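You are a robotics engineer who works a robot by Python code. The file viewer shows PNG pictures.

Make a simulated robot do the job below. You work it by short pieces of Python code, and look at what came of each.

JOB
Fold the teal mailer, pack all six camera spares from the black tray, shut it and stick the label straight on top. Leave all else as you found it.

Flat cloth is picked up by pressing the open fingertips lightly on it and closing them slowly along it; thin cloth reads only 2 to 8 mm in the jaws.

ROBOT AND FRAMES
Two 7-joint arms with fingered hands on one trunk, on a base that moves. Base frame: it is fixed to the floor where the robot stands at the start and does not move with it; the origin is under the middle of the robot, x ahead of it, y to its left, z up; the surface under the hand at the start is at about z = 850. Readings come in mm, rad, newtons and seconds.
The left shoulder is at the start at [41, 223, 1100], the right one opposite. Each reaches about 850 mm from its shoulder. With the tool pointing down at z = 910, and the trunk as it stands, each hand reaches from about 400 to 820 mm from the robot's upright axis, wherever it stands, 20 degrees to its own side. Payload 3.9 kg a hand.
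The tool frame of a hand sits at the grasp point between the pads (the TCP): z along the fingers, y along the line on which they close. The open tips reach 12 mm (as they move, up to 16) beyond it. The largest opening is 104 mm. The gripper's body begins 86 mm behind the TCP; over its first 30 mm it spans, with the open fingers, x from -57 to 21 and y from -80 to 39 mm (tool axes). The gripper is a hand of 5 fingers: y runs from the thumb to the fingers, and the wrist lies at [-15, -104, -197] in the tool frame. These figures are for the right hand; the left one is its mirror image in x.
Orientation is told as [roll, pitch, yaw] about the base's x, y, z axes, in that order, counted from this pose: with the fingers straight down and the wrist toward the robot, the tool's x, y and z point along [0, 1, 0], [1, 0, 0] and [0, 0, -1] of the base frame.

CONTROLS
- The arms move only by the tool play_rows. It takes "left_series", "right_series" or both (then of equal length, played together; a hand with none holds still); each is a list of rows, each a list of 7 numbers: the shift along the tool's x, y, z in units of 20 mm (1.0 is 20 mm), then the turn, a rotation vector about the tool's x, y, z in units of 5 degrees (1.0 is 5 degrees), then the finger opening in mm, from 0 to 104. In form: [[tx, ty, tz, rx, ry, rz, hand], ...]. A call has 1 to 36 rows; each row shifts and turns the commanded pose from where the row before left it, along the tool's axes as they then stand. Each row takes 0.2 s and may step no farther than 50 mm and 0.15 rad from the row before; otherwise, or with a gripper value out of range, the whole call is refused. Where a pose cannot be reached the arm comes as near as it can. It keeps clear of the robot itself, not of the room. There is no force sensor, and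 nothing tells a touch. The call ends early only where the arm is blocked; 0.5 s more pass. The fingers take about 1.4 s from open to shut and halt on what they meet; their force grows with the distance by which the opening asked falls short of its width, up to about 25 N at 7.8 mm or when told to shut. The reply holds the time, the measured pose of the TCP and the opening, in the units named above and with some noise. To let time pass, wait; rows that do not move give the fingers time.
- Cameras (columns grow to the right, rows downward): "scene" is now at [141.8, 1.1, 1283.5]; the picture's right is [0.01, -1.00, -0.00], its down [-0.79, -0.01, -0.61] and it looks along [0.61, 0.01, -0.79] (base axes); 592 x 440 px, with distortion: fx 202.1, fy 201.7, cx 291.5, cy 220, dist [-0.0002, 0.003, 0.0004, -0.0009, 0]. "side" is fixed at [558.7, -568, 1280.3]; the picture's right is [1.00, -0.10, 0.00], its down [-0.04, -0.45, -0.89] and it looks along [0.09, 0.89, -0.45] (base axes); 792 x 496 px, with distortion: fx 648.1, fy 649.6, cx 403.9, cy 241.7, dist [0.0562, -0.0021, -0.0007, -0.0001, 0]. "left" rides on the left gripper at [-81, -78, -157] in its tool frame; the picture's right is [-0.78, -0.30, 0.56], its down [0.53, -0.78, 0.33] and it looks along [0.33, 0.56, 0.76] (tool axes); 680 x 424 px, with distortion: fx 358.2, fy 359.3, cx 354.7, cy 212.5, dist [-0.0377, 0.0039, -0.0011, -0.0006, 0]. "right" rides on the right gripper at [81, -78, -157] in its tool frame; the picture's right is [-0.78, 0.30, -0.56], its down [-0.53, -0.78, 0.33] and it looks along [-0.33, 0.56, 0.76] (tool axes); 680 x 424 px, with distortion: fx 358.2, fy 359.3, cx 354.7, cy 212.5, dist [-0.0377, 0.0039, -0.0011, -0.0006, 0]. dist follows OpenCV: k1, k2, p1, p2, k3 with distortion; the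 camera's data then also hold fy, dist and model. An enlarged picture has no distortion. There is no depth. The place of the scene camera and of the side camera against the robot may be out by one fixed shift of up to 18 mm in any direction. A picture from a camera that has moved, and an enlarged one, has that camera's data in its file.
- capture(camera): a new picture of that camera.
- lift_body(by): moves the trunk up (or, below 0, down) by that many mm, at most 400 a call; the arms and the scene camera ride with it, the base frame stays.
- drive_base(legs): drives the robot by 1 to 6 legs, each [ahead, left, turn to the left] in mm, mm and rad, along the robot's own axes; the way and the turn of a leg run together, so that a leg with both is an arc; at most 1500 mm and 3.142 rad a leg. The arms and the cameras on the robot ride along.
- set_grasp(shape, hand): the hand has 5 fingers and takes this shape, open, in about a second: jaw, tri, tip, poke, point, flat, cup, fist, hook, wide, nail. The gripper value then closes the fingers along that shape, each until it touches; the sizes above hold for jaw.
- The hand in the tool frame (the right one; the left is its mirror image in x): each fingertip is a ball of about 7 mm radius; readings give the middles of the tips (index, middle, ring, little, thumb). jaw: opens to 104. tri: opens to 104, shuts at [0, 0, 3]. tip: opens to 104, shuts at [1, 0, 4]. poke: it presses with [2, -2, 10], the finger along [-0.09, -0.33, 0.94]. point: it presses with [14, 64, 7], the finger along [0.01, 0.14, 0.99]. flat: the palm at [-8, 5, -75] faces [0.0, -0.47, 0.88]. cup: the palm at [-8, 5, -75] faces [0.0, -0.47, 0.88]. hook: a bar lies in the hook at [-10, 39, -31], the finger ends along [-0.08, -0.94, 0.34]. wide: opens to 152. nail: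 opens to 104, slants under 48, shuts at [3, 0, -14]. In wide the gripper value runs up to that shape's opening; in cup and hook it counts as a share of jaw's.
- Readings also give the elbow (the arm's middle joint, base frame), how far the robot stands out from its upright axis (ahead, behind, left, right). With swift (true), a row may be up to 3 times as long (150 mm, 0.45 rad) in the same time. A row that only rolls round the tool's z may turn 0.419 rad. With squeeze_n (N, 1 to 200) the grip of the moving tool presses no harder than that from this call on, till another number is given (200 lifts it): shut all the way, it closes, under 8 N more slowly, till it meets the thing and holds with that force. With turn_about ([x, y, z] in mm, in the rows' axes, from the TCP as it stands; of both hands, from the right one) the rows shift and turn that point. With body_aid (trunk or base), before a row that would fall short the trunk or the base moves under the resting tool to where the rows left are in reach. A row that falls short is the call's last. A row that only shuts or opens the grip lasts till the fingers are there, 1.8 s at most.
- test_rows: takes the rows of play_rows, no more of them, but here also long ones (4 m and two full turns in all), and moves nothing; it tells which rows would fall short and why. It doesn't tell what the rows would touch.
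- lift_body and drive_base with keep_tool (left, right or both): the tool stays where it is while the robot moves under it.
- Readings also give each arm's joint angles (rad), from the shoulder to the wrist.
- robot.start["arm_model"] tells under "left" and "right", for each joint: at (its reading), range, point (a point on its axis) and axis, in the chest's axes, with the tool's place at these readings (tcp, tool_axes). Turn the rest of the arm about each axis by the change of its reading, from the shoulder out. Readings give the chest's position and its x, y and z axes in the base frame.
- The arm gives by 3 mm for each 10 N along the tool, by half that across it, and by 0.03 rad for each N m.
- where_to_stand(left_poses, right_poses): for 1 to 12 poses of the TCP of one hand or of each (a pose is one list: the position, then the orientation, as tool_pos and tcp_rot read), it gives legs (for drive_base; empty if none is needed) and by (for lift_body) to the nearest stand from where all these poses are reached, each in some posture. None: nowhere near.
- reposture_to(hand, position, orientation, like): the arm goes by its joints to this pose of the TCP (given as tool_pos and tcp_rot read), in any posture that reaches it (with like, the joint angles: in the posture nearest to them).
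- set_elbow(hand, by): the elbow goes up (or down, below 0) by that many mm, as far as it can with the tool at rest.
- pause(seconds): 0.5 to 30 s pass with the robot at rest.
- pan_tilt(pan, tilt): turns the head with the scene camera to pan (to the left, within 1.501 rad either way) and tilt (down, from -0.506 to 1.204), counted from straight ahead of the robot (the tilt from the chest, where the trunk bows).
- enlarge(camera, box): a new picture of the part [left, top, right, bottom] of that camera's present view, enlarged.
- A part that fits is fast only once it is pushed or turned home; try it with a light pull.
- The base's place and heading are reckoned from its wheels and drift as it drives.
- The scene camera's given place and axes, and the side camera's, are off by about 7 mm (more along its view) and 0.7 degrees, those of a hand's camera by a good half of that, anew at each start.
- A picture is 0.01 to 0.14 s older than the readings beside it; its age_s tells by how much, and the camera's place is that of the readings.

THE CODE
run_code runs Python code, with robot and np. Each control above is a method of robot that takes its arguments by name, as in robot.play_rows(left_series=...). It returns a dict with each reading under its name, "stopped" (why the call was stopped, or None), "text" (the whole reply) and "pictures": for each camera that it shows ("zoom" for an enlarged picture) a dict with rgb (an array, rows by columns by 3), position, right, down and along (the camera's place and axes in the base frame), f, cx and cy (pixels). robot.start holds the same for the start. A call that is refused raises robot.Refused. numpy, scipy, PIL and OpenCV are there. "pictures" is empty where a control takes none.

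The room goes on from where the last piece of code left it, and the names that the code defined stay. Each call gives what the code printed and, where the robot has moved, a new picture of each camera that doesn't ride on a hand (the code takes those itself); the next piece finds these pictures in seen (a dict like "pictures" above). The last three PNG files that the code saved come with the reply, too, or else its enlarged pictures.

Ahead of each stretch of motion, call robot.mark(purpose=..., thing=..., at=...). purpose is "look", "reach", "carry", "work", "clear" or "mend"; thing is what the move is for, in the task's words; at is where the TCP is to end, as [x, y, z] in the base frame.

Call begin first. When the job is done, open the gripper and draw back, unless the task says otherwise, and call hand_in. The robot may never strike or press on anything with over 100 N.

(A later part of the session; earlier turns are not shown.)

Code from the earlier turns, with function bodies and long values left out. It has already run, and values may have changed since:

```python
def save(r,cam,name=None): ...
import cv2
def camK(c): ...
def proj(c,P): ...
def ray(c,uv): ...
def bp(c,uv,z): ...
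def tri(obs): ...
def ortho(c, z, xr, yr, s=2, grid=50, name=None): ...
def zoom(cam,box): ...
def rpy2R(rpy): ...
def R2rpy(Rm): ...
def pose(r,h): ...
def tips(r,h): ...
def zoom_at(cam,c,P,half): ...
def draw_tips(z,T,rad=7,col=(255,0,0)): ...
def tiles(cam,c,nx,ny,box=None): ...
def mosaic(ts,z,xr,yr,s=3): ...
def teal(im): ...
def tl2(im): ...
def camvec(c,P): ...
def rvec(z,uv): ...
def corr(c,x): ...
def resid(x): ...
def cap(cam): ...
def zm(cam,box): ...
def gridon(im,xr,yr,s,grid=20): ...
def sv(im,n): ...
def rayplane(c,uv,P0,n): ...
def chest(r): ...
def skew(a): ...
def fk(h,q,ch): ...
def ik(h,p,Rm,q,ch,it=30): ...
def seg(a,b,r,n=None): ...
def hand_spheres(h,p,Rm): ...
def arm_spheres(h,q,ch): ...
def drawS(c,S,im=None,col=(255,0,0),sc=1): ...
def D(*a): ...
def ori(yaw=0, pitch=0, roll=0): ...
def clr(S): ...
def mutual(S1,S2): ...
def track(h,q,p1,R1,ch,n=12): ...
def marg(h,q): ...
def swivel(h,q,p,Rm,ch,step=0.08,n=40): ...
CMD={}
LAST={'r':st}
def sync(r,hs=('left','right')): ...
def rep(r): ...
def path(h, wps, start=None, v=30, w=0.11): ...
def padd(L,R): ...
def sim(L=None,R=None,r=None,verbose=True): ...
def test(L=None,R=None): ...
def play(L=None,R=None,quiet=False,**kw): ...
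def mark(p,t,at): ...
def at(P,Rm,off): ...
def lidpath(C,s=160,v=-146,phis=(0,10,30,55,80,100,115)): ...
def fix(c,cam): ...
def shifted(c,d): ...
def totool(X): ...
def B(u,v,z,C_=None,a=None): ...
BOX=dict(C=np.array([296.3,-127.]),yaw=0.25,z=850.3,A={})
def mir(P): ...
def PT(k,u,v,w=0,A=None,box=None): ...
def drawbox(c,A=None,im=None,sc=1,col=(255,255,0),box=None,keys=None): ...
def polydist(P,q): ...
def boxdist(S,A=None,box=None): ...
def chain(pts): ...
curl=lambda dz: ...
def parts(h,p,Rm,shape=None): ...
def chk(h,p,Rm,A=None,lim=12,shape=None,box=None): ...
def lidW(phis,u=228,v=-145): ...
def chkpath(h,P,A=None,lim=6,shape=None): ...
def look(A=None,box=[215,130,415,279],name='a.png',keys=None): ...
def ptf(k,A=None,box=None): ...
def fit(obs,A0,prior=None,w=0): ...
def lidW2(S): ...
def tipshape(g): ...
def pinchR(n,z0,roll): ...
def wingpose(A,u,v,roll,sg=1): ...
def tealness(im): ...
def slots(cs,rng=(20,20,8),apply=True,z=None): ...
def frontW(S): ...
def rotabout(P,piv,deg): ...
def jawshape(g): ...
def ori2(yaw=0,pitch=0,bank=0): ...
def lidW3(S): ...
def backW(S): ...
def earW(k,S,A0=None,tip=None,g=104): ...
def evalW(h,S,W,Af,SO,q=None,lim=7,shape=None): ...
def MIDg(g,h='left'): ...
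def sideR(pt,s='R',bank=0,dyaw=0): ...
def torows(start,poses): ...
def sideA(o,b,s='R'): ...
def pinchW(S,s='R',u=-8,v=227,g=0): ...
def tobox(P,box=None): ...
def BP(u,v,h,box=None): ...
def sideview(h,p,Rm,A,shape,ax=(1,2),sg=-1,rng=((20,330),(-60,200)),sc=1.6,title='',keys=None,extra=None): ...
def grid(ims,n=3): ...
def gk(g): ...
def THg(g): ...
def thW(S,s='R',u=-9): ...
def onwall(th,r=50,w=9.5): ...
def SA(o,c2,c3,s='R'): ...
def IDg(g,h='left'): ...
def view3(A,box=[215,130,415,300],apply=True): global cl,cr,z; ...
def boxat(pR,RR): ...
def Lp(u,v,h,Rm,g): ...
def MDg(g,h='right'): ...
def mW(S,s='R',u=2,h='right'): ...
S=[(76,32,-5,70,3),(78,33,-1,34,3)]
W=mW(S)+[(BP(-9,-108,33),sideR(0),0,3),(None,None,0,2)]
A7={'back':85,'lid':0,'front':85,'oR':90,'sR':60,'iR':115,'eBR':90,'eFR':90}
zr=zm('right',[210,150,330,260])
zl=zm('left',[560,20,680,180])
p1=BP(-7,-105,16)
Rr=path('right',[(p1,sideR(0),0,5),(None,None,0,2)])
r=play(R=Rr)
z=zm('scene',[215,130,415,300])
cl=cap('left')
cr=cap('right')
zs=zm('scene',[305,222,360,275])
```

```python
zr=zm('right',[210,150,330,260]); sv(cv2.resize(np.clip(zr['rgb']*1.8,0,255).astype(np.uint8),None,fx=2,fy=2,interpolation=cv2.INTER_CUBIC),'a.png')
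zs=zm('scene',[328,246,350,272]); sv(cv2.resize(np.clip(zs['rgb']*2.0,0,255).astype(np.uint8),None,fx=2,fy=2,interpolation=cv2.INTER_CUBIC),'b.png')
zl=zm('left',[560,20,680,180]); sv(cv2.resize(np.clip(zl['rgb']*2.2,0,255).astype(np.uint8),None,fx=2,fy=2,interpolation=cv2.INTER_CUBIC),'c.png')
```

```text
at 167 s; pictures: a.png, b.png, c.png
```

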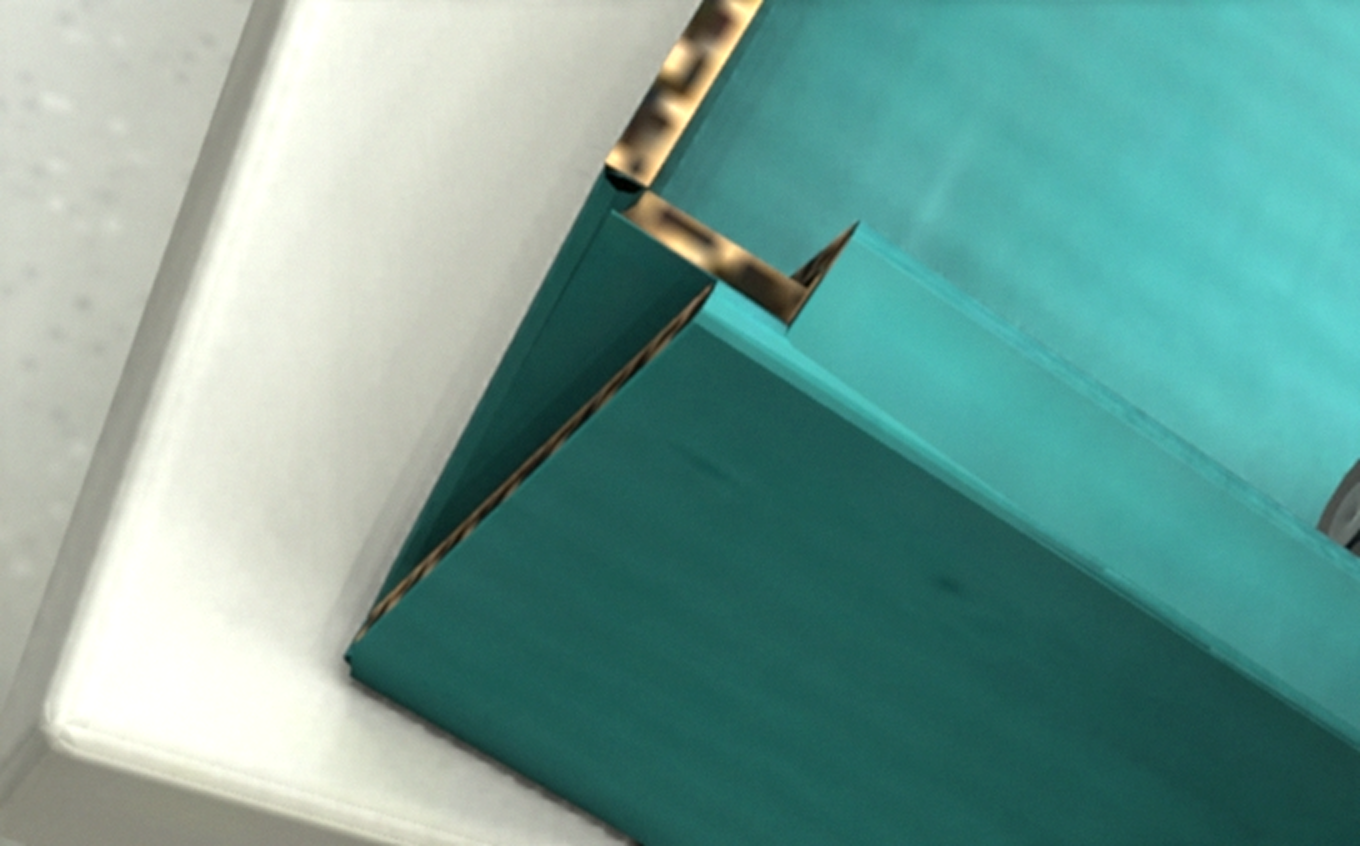

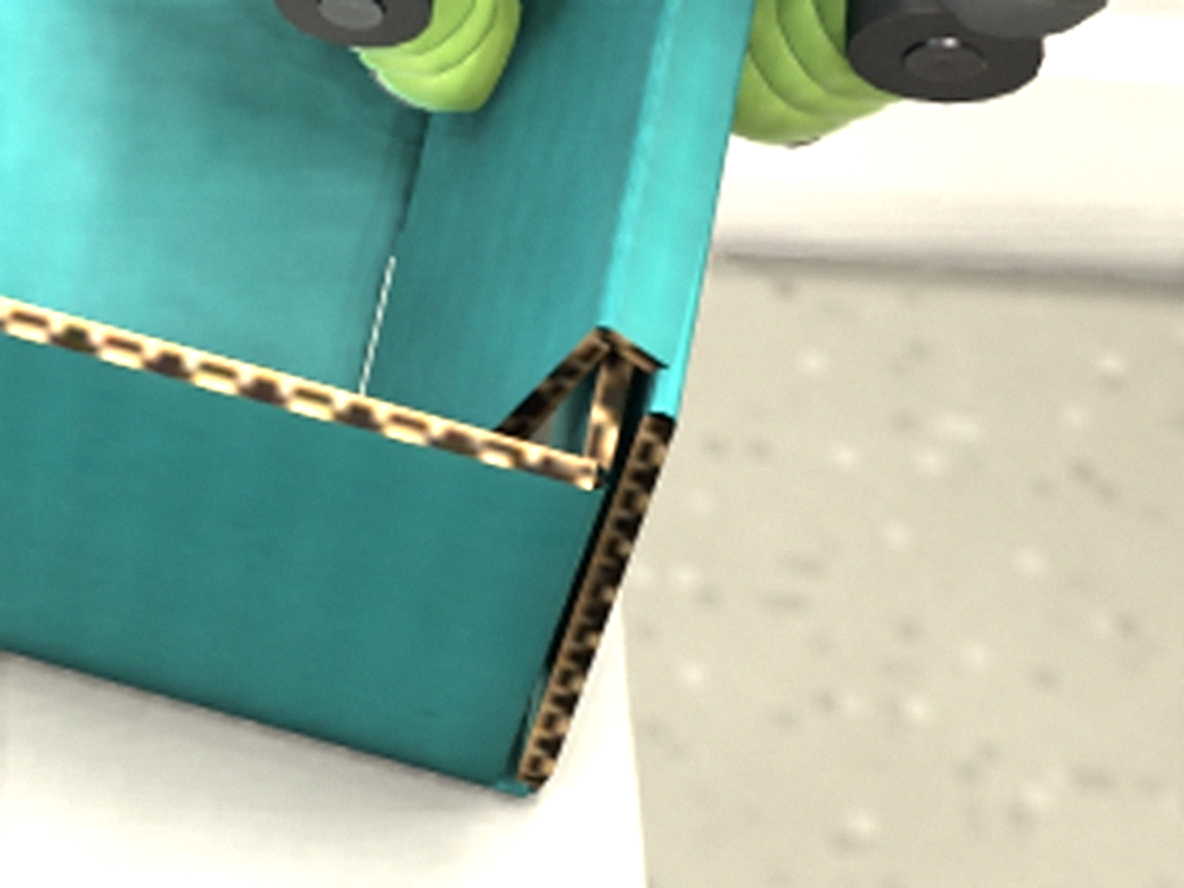

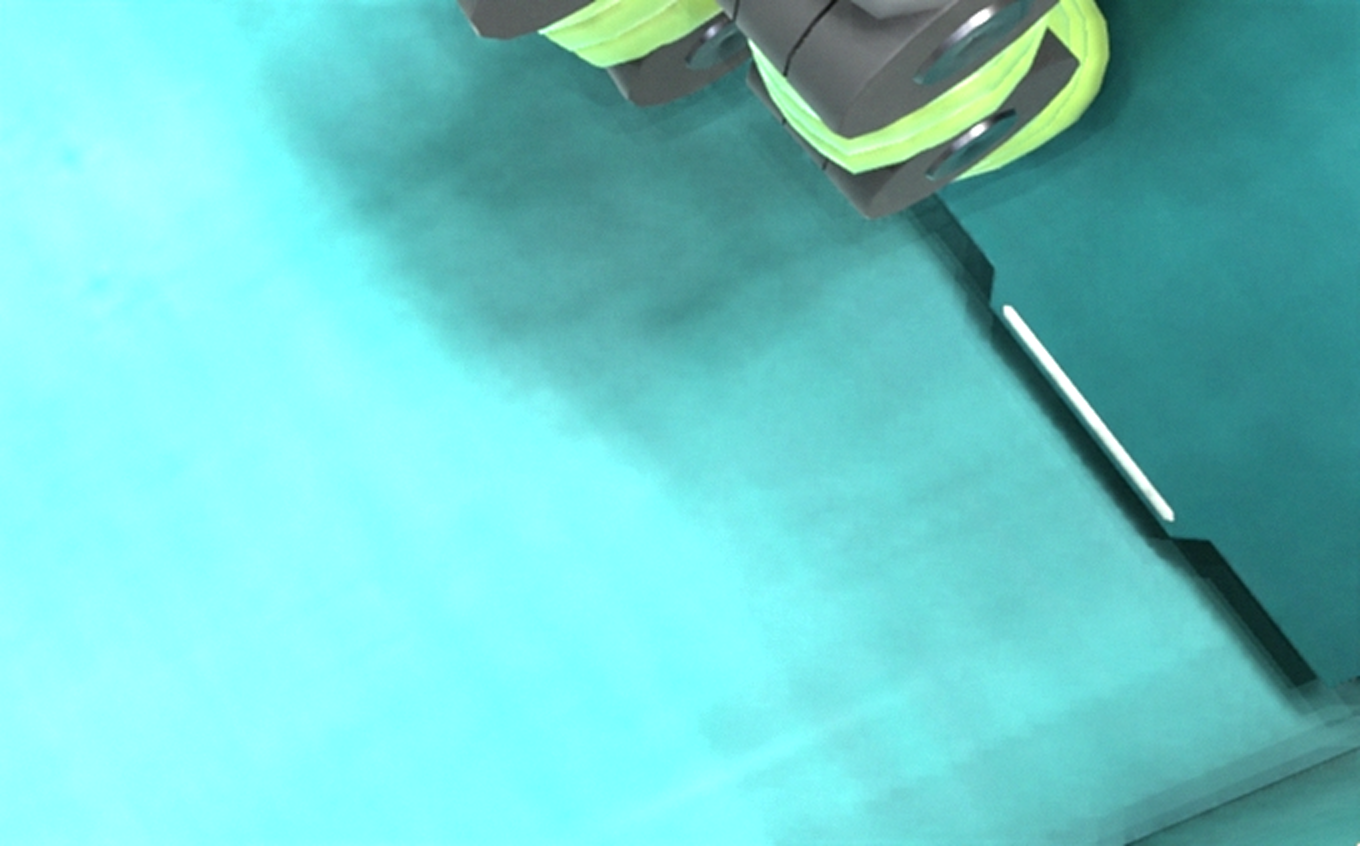

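```python
p1=BP(-7,-100,26)
CMD['right'][2]=24
Rr=path('right',[(p1,sideR(0),38,3)])
mark('mend','right inner wall of the mailer: ease off so the front wall can be set upright',p1)
r=play(R=Rr)
pl=CMD['left'][0]+ptf('base')[0]@[4,0,-1.5]
Lr=path('left',[(pl,None,44,4),(None,None,44,1)])
mark('work','push the front wall of the mailer upright',pl)
r=play(L=Lr,squeeze_n=12)
z=zm('scene',[215,130,415,300]); cl=cap('left'); cr=cap('right'); slots([z,cl,cr],rng=(10,10,5))
print(tobox(tips(r,'right')).round(),tobox(tips(r,'left')).round())
zs=zm('scene',[305,222,360,275]); sv(cv2.resize(np.clip(zs['rgb']*1.6,0,255).astype(np.uint8),None,fx=2,fy=2,interpolation=cv2.INTER_CUBIC),'b.png')
sv(drawbox(z,A7,sc=2),'a.png'); sv(drawbox(cr,A7,sc=2),'c.png')
```

```text
t 167.9 stopped None
  left [268.9 -50.5 877.1] err [ 2.1 -3.9  4.5] [-0.2 -1.4 -0.2] g 75.0 q [1.24, 0.5, -1.37, 1.86, 0.93, -1.51, 1.09] clr (164, 503, 82)
  right [ 259.2 -235.2  877.7] err [-1.4  0.1  0.9] [-0.1  0.  -0.1] g 42.4 q [0.74, 0.73, -0.71, 1.88, 1.3, -1.32, -0.46] clr (518, 496, 88)
t 169.6 stopped None
  left [270.8 -49.2 871. ] err [ 0.2 -1.4 -0.1] [-0.  -0.3  0.1] g 33.9 q [1.25, 0.49, -1.39, 1.83, 0.95, -1.49, 1.08] clr (163, 500, 73)
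  right [ 259.7 -235.3  877.4] err [-0.9 -0.   0.6] [-0.1  0.  -0.1] g 37.6 q [0.74, 0.73, -0.71, 1.88, 1.3, -1.32, -0.46] clr (518, 495, 88)
base pose [ 308.9 -150.3  -20.5] score 11.5
[[ -23.  -71.   22.]
 [  -6.  -71.   22.]
 [   9.  -70.   27.]
 [  25.  -67.   39.]
 [ -15. -123.   24.]] [[-50.  79.  11.]
 [-50.  95.  10.]
 [-55. 112.  14.]
 [-53. 127.  25.]
 [-90.  78.  23.]]
at 170 s; pictures: scene, side, b.png, a.png, c.png
```

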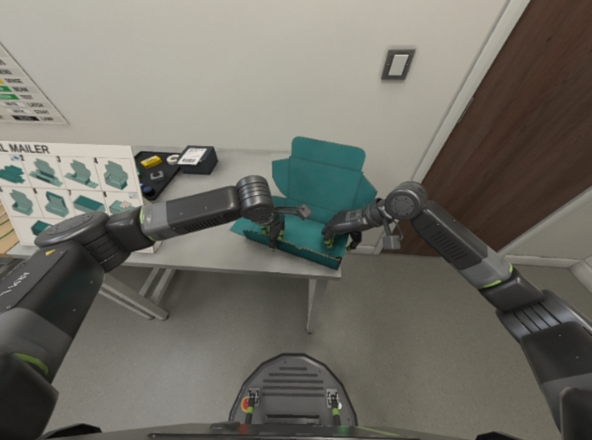

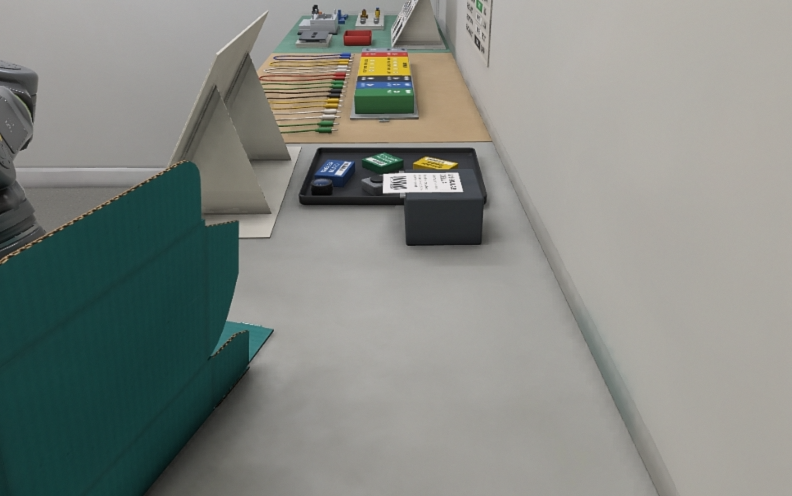

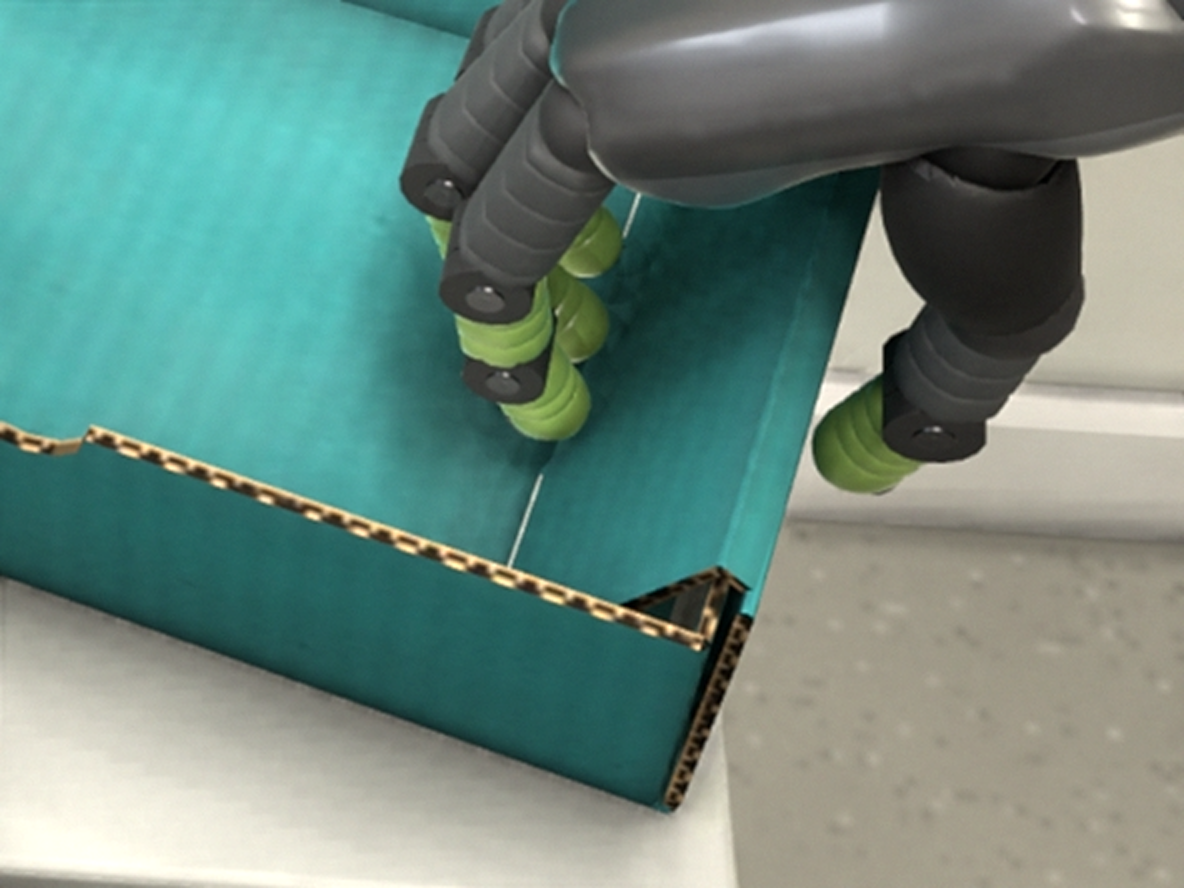

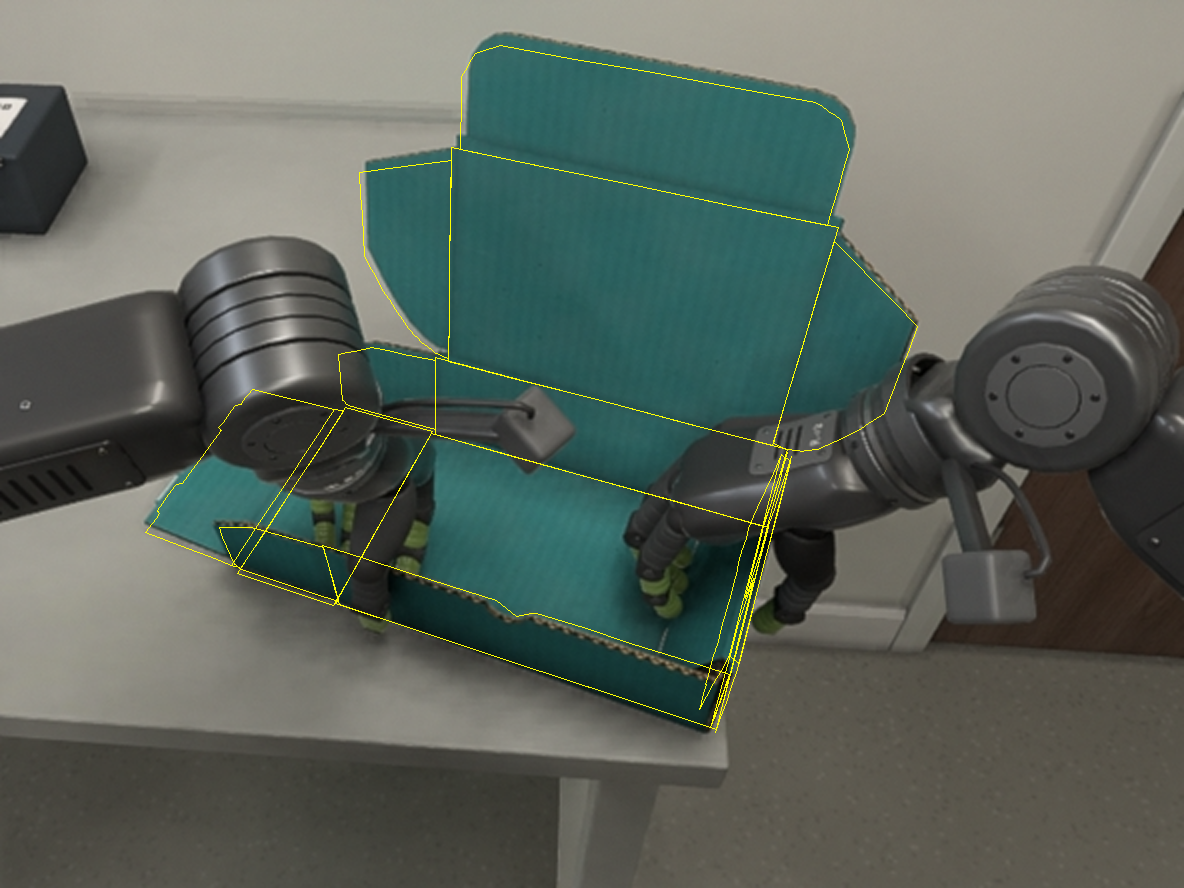

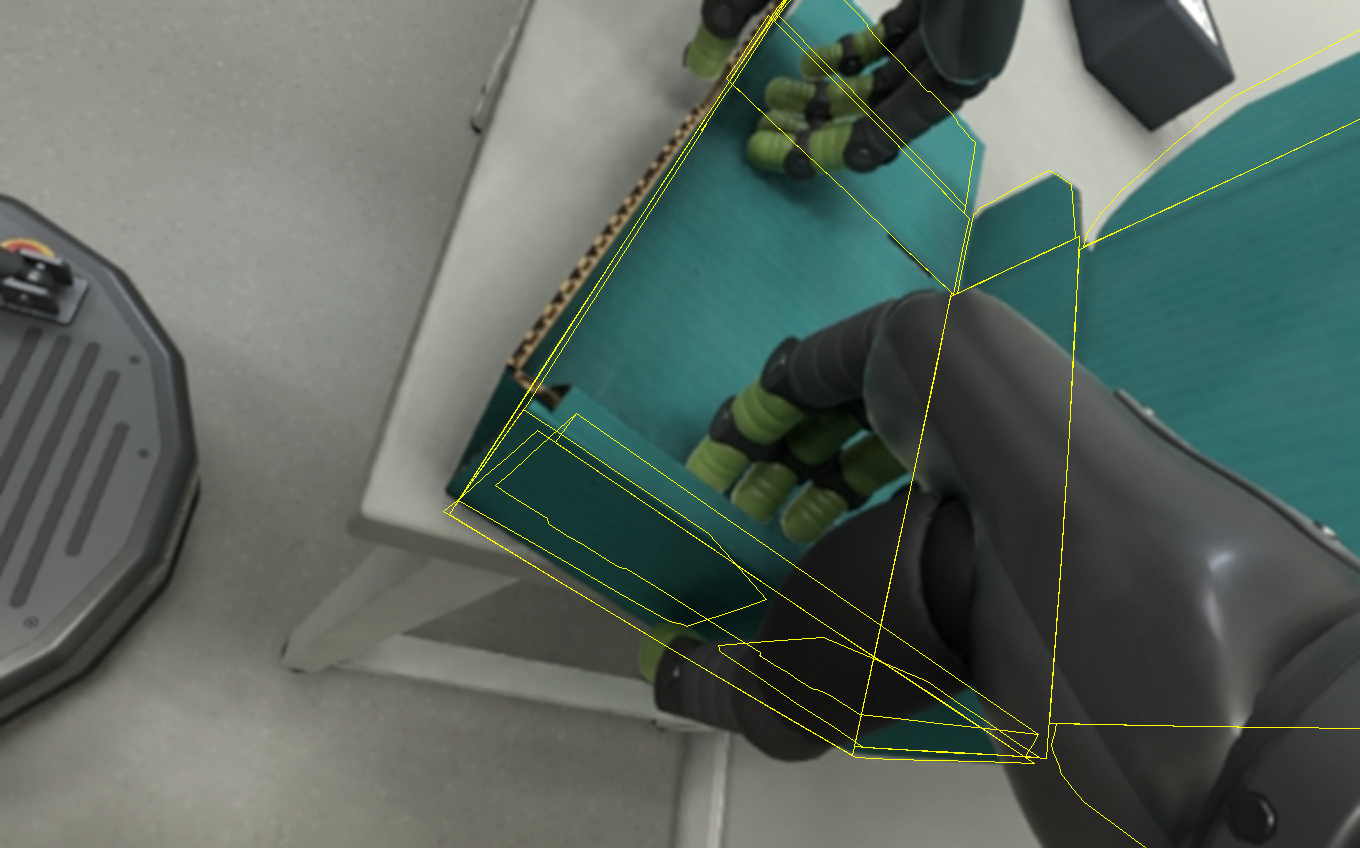

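```python
p0=tobox(CMD['right'][0])[0]; print(p0)
Rr=path('right',[(BP(p0[0],p0[1]-4,24),sideR(0),14,2),(BP(p0[0],p0[1]-8,20),sideR(1),0,2),(None,None,0,5)])
mark('work','press the right inner wall of the mailer out against the ears',Rr[-1][0])
r=play(R=Rr,squeeze_n=200)
print(r['right_fingertips'])
def corner():
    global z,cl,cr,zs
    z=zm('scene',[215,130,415,300]); cl=cap('left'); cr=cap('right'); slots([z,cl,cr],rng=(12,12,5))
    print(tobox(tips(LAST['r'],'right')).round().tolist(),tobox(tips(LAST['r'],'left')).round().tolist())
    zs=zm('scene',[305,222,360,275]); sv(cv2.resize(np.clip(zs['rgb']*1.6,0,255).astype(np.uint8),None,fx=2,fy=2,interpolation=cv2.INTER_CUBIC),'b.png')
    sv(drawbox(z,A7,sc=2),'a.png')
corner()
```

```text
[-15.511 -96.502  26.   ]
t 171.9 stopped None
  left [270.4 -49.  872.1] err [-0.2 -1.2  1. ] [-0.1 -0.4 -0. ] g 44.7 q [1.25, 0.49, -1.38, 1.83, 0.95, -1.49, 1.08] clr (165, 500, 77)
  right [ 257.7 -244.   872.3] err [-0.1 -1.2  1.5] [-0.2 -0.2  0. ] g 16.7 q [0.72, 0.75, -0.71, 1.9, 1.27, -1.31, -0.42] clr (526, 498, 81)
[[6.1, 14.3, 2.9], [-11.4, 13.8, 3.4], [-27.1, 12.8, -0.8], [-41.4, 12.8, -12.3], [0.1, -10.6, 0.7]]
base pose [ 306.5 -150.5  -23. ] score 10.0
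[[-15.0, -91.0, 18.0], [2.0, -91.0, 18.0], [18.0, -91.0, 22.0], [32.0, -90.0, 34.0], [-8.0, -116.0, 21.0]] [[-46.0, 78.0, 10.0], [-48.0, 95.0, 8.0], [-51.0, 112.0, 13.0], [-48.0, 128.0, 23.0], [-102.0, 74.0, 27.0]]
at 172 s; pictures: scene, side, b.png, a.png
```

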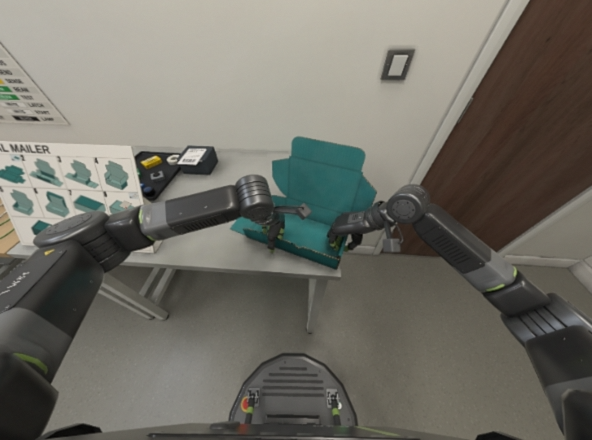

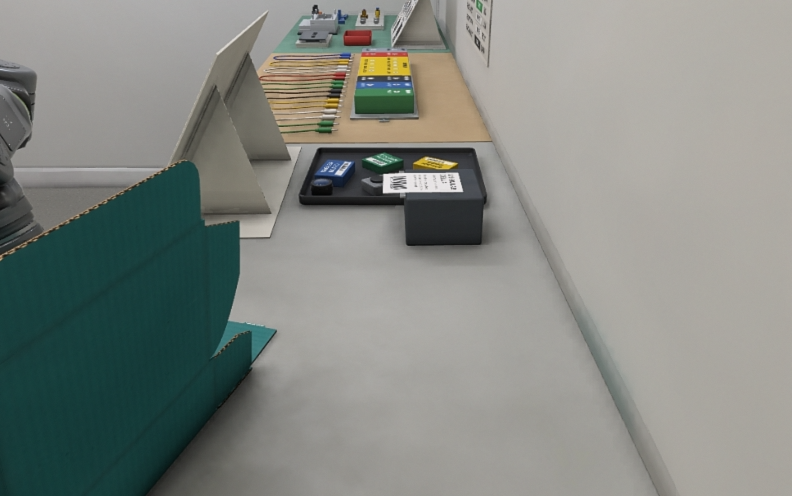

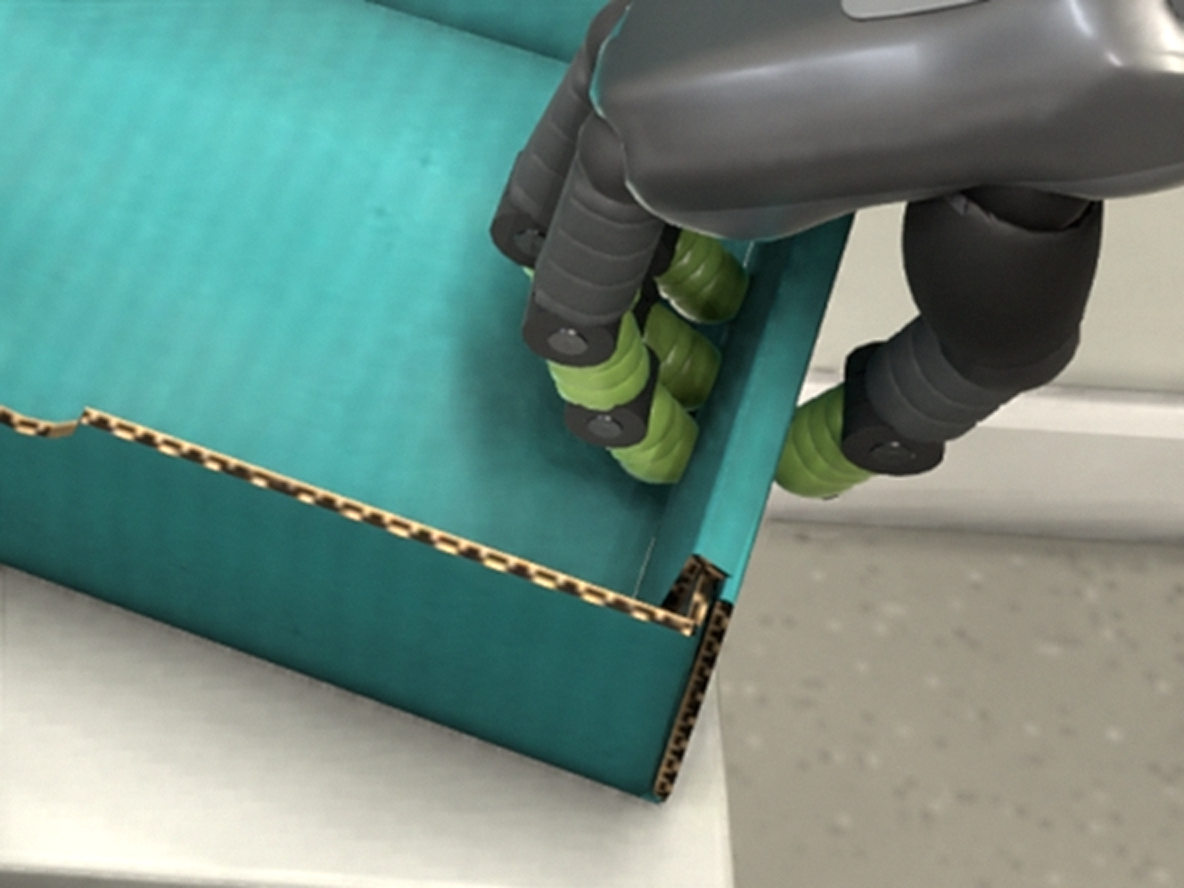

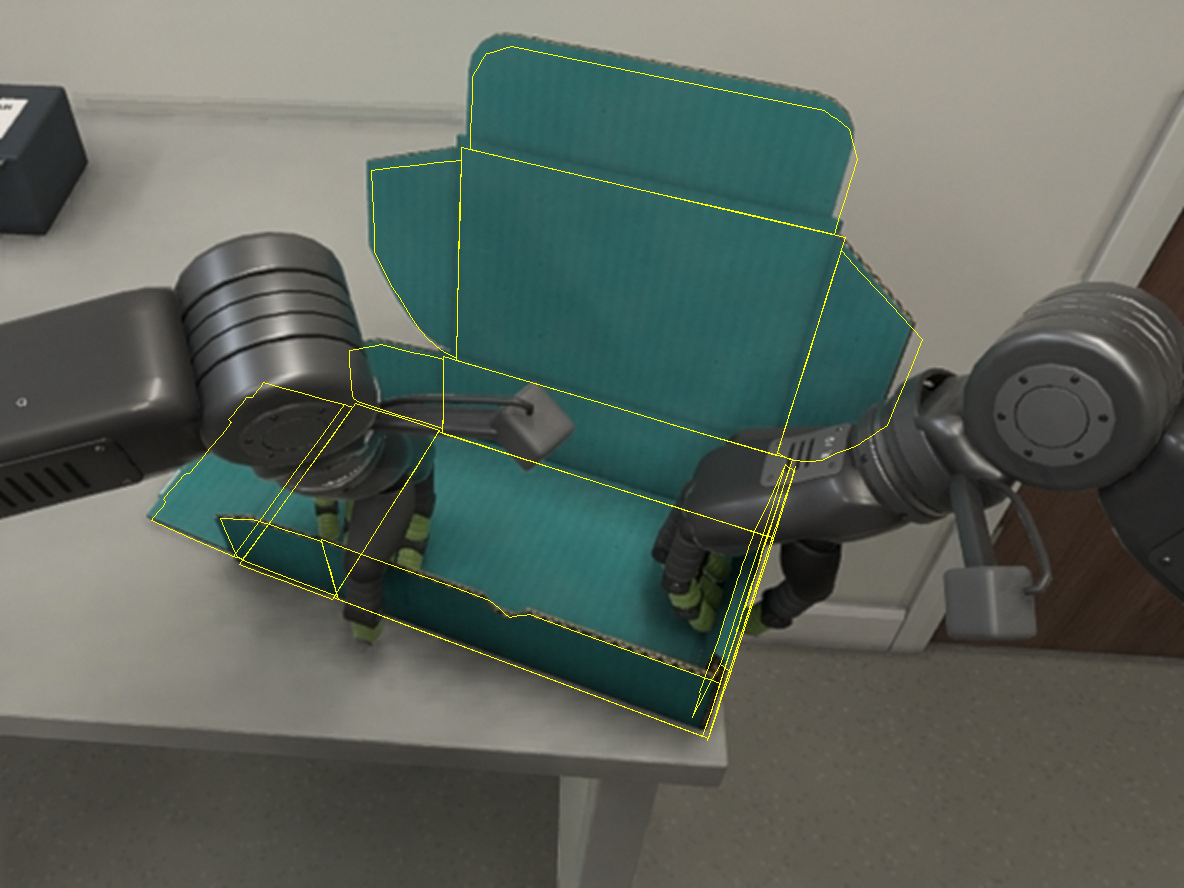

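```python
r=robot.pause(seconds=2); rep(r); print(r['right_fingertips'])
zr=zm('right',[210,160,330,270]); sv(cv2.resize(np.clip(zr['rgb']*1.8,0,255).astype(np.uint8),None,fx=2,fy=2,interpolation=cv2.INTER_CUBIC),'a.png')
zs=zm('scene',[325,243,351,272]); sv(cv2.resize(np.clip(zs['rgb']*2.0,0,255).astype(np.uint8),None,fx=2,fy=2,interpolation=cv2.INTER_CUBIC),'b.png')
zl=zm('left',[560,0,680,180]); sv(cv2.resize(np.clip(zl['rgb']*2.2,0,255).astype(np.uint8),None,fx=2,fy=2,interpolation=cv2.INTER_CUBIC),'c.png')
```

```text
t 173.9 stopped None
  left [272.3 -48.9 872.7] err [ 1.7 -1.1  1.6] [-0.1 -0.5  0.2] g 44.6 q [1.25, 0.5, -1.38, 1.83, 0.95, -1.49, 1.08] clr (165, 499, 77)
  right [ 258.  -244.2  871.9] err [ 0.2 -1.4  1.1] [-0.2 -0.2 -0. ] g 10.5 q [0.72, 0.75, -0.71, 1.9, 1.27, -1.31, -0.42] clr (526, 498, 80)
[[7.0, 10.6, 3.0], [-11.2, 11.4, 2.9], [-27.3, 11.5, -1.8], [-42.4, 11.6, -12.5], [0.3, -8.0, 1.8]]
at 174 s; pictures: scene, side, a.png, b.png, c.png
```

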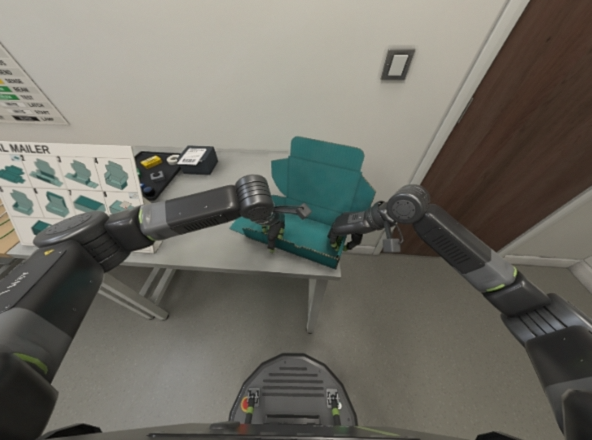

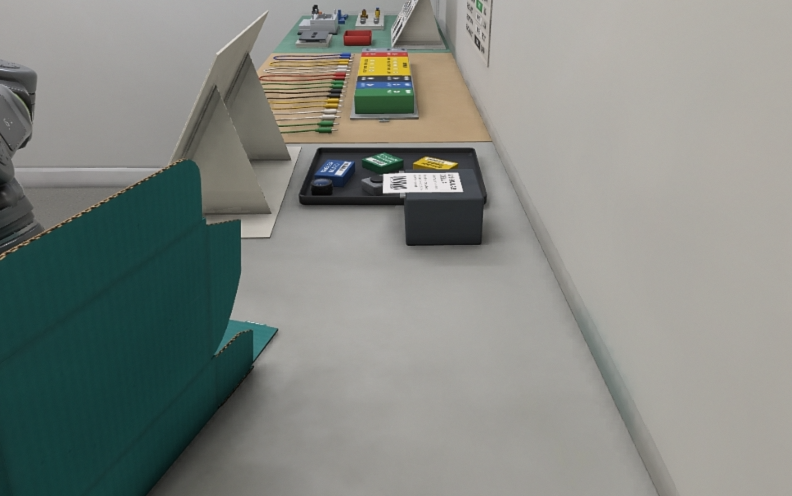

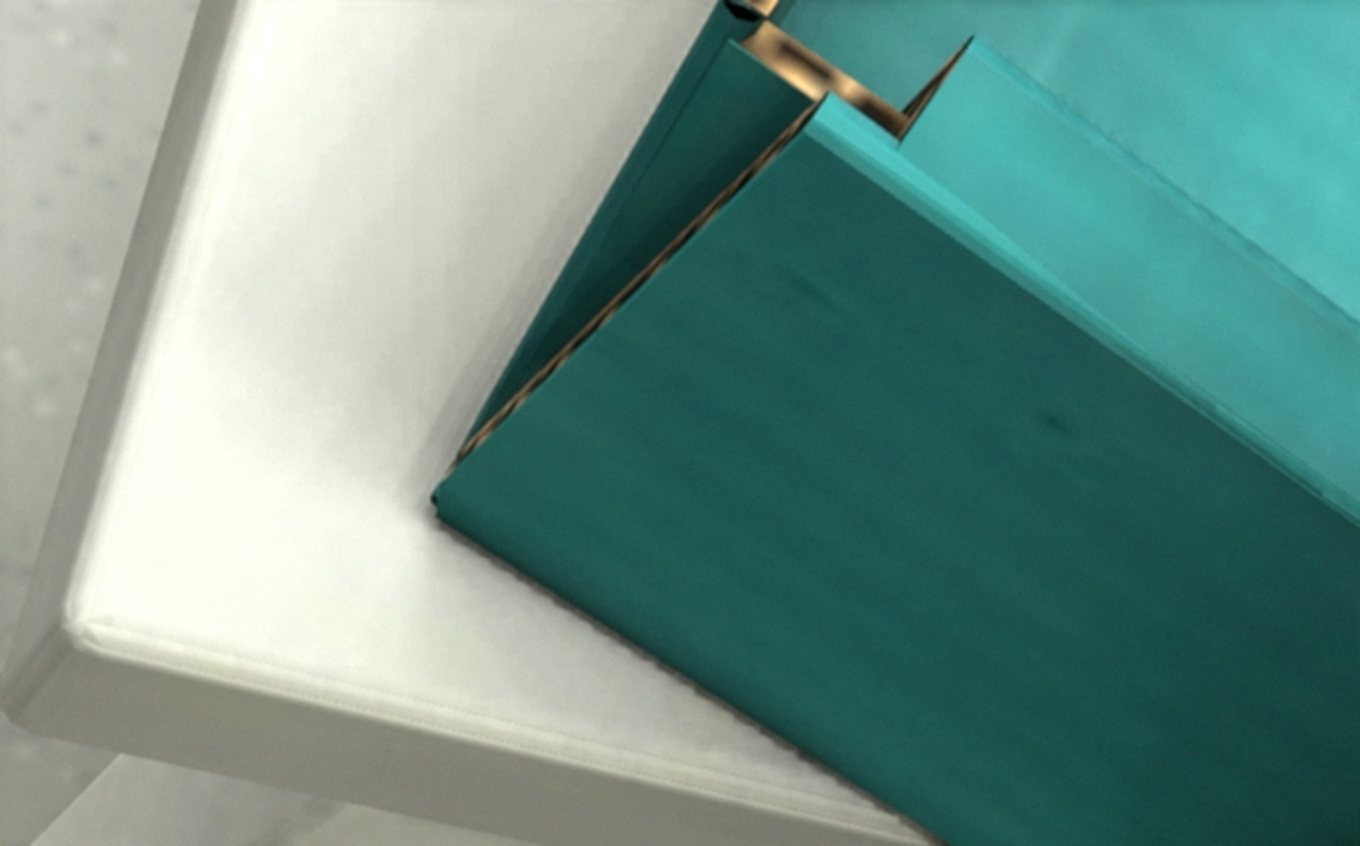

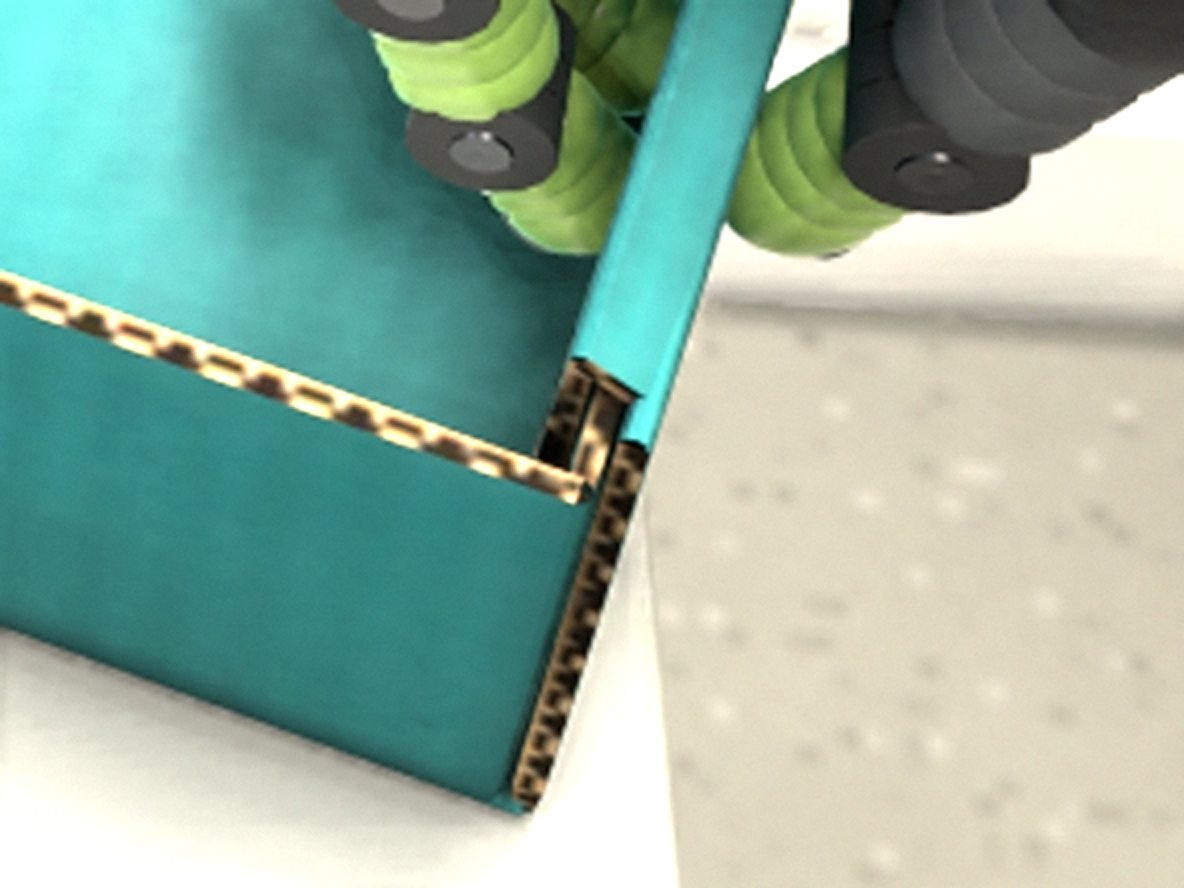

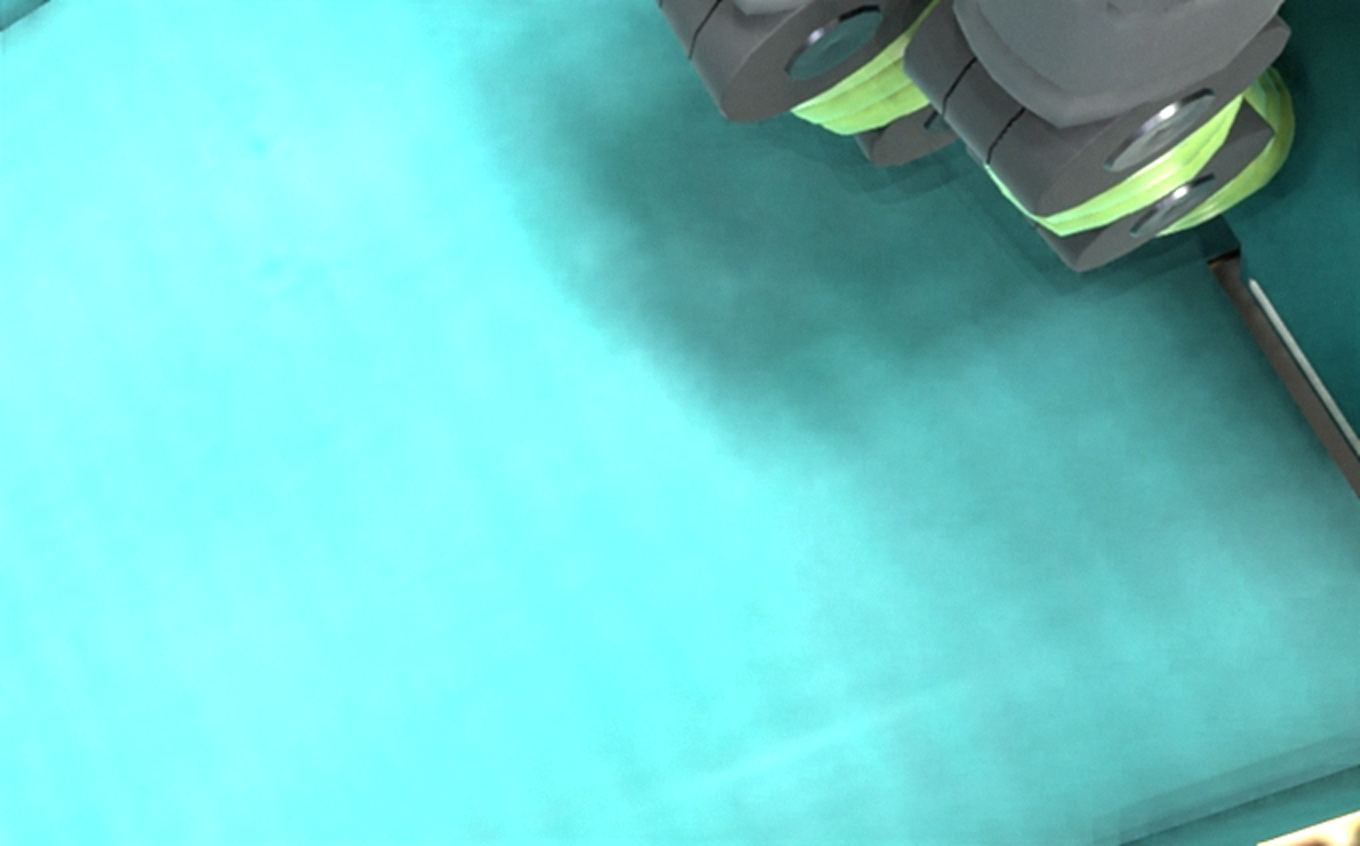

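```python
corner()
r=LAST['r']; ch=chest(r)
print('R cmd in box',tobox(CMD['right'][0]).round(1),R2rpy(CMD['right'][1]))
def tryW(h,W,q=None,tag=''):
    qq=np.array(r[h+'_joint angles']) if q is None else q; out=[]
    for p,Rm,*_ in W:
        qq,e,wc=track(h,qq,p,Rm,ch,8); S_=arm_spheres(h,qq,ch); out.append((round(e),round(float(marg(h,qq).min()),2),int(marg(h,qq).argmin()),wc,clr(S_)[2]))
    print(tag,out); return qq
B0={'C':BOX['C'].copy(),'yaw':BOX['yaw']}
for yw,C in ((20,(285,-95)),(30,(296,-90)),(40,(305,-85))):
    BOX['C']=np.array(C,float); BOX['yaw']=yw
    print('yaw',yw)
    tryW('right',[(BP(-8,-110,21),sideR(0)),(at(BP(0,-30,5),sideR(15),MDg(84)),sideR(15))],tag=' R')
    ear=[(BP(-50,165,35),ori2(yw,0,-12)),(BP(7,118,35),ori2(yw,0,-12)),(BP(48,195,35),ori2(yw,0,-12)),(BP(0,86,35),ori2(yw,0,-5))]
    q=tryW('left',ear,tag=' L ears')
    W=mW([(260,20,-50,45),(222,-12,-68,45),(213,47,-68,45),(176,91,-68,45),(122,110,-68,45),(99,108,-60,45),(70,75,-27,45),(72,45,-8,45),(98,18,0,0)],'L',-10,'left')
    q=tryW('left',W,q,tag=' L flap')
BOX.update(B0)
```

```text
base pose [ 308.9 -146.9  -22.9] score 11.5
[[-16.0, -99.0, 18.0], [2.0, -98.0, 18.0], [18.0, -97.0, 23.0], [33.0, -96.0, 34.0], [-9.0, -117.0, 19.0]] [[-44.0, 76.0, 10.0], [-48.0, 92.0, 10.0], [-50.0, 108.0, 14.0], [-47.0, 125.0, 24.0], [-101.0, 71.0, 28.0]]
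R cmd in box [[  -9.7 -108.2   20. ]] [0.    0.017 1.214]
yaw 20
 R [(0, 0.4, 5, 469, 81), (0, 0.38, 5, 420, 76)]
 L ears [(0, 0.03, 3, 169, 999), (0, 0.28, 3, 191, 85), (0, 0.28, 3, 140, 85), (0, 0.22, 5, 155, 91)]
 L flap [(0, 0.77, 5, 82, 999), (0, 0.57, 5, 74, -15), (0, 0.7, 5, 71, 39), (0, 0.77, 3, 69, 57), (0, 0.7, 3, 69, 34), (0, 0.62, 3, 82, 58), (0, 0.46, 3, 97, 120), (0, 0.16, 6, 142, 106), (0, 0.11, 6, 171, 82)]
yaw 30
 R [(0, 0.31, 5, 454, 81), (0, 0.34, 5, 408, 76)]
 L ears [(0, 0.04, 3, 168, 999), (0, 0.22, 5, 184, 85), (0, 0.2, 3, 155, 85), (0, 0.09, 5, 161, 91)]
 L flap [(76, 0.01, 2, 137, 999), (17, 0.01, 2, 125, 999), (26, 0.01, 2, 111, 999), (21, 0.01, 2, 106, 999), (0, 0.01, 6, 105, 92), (0, 0.02, 2, 110, 97), (0, 0.02, 2, 128, 120), (0, 0.01, 2, 173, 106), (0, 0.01, 2, 213, 82)]
yaw 40
 R [(0, 0.23, 5, 437, 81), (0, 0.3, 5, 395, 76)]
 L ears [(0, 0.06, 5, 167, 999), (0, 0.25, 5, 178, 85), (0, 0.14, 3, 179, 93), (0, 0.2, 5, 176, 91)]
 L flap [(0, 0.05, 2, 182, 999), (0, 0.16, 2, 178, 999), (0, 0.15, 2, 176, 999), (0, 0.19, 2, 164, 999), (0, 0.28, 2, 158, 999), (0, 0.3, 2, 159, 112), (0, 0.11, 2, 173, 122), (0, 0.04, 2, 215, 106), (0, 0.02, 2, 236, 82)]
at 174 s; pictures: b.png, a.png
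```

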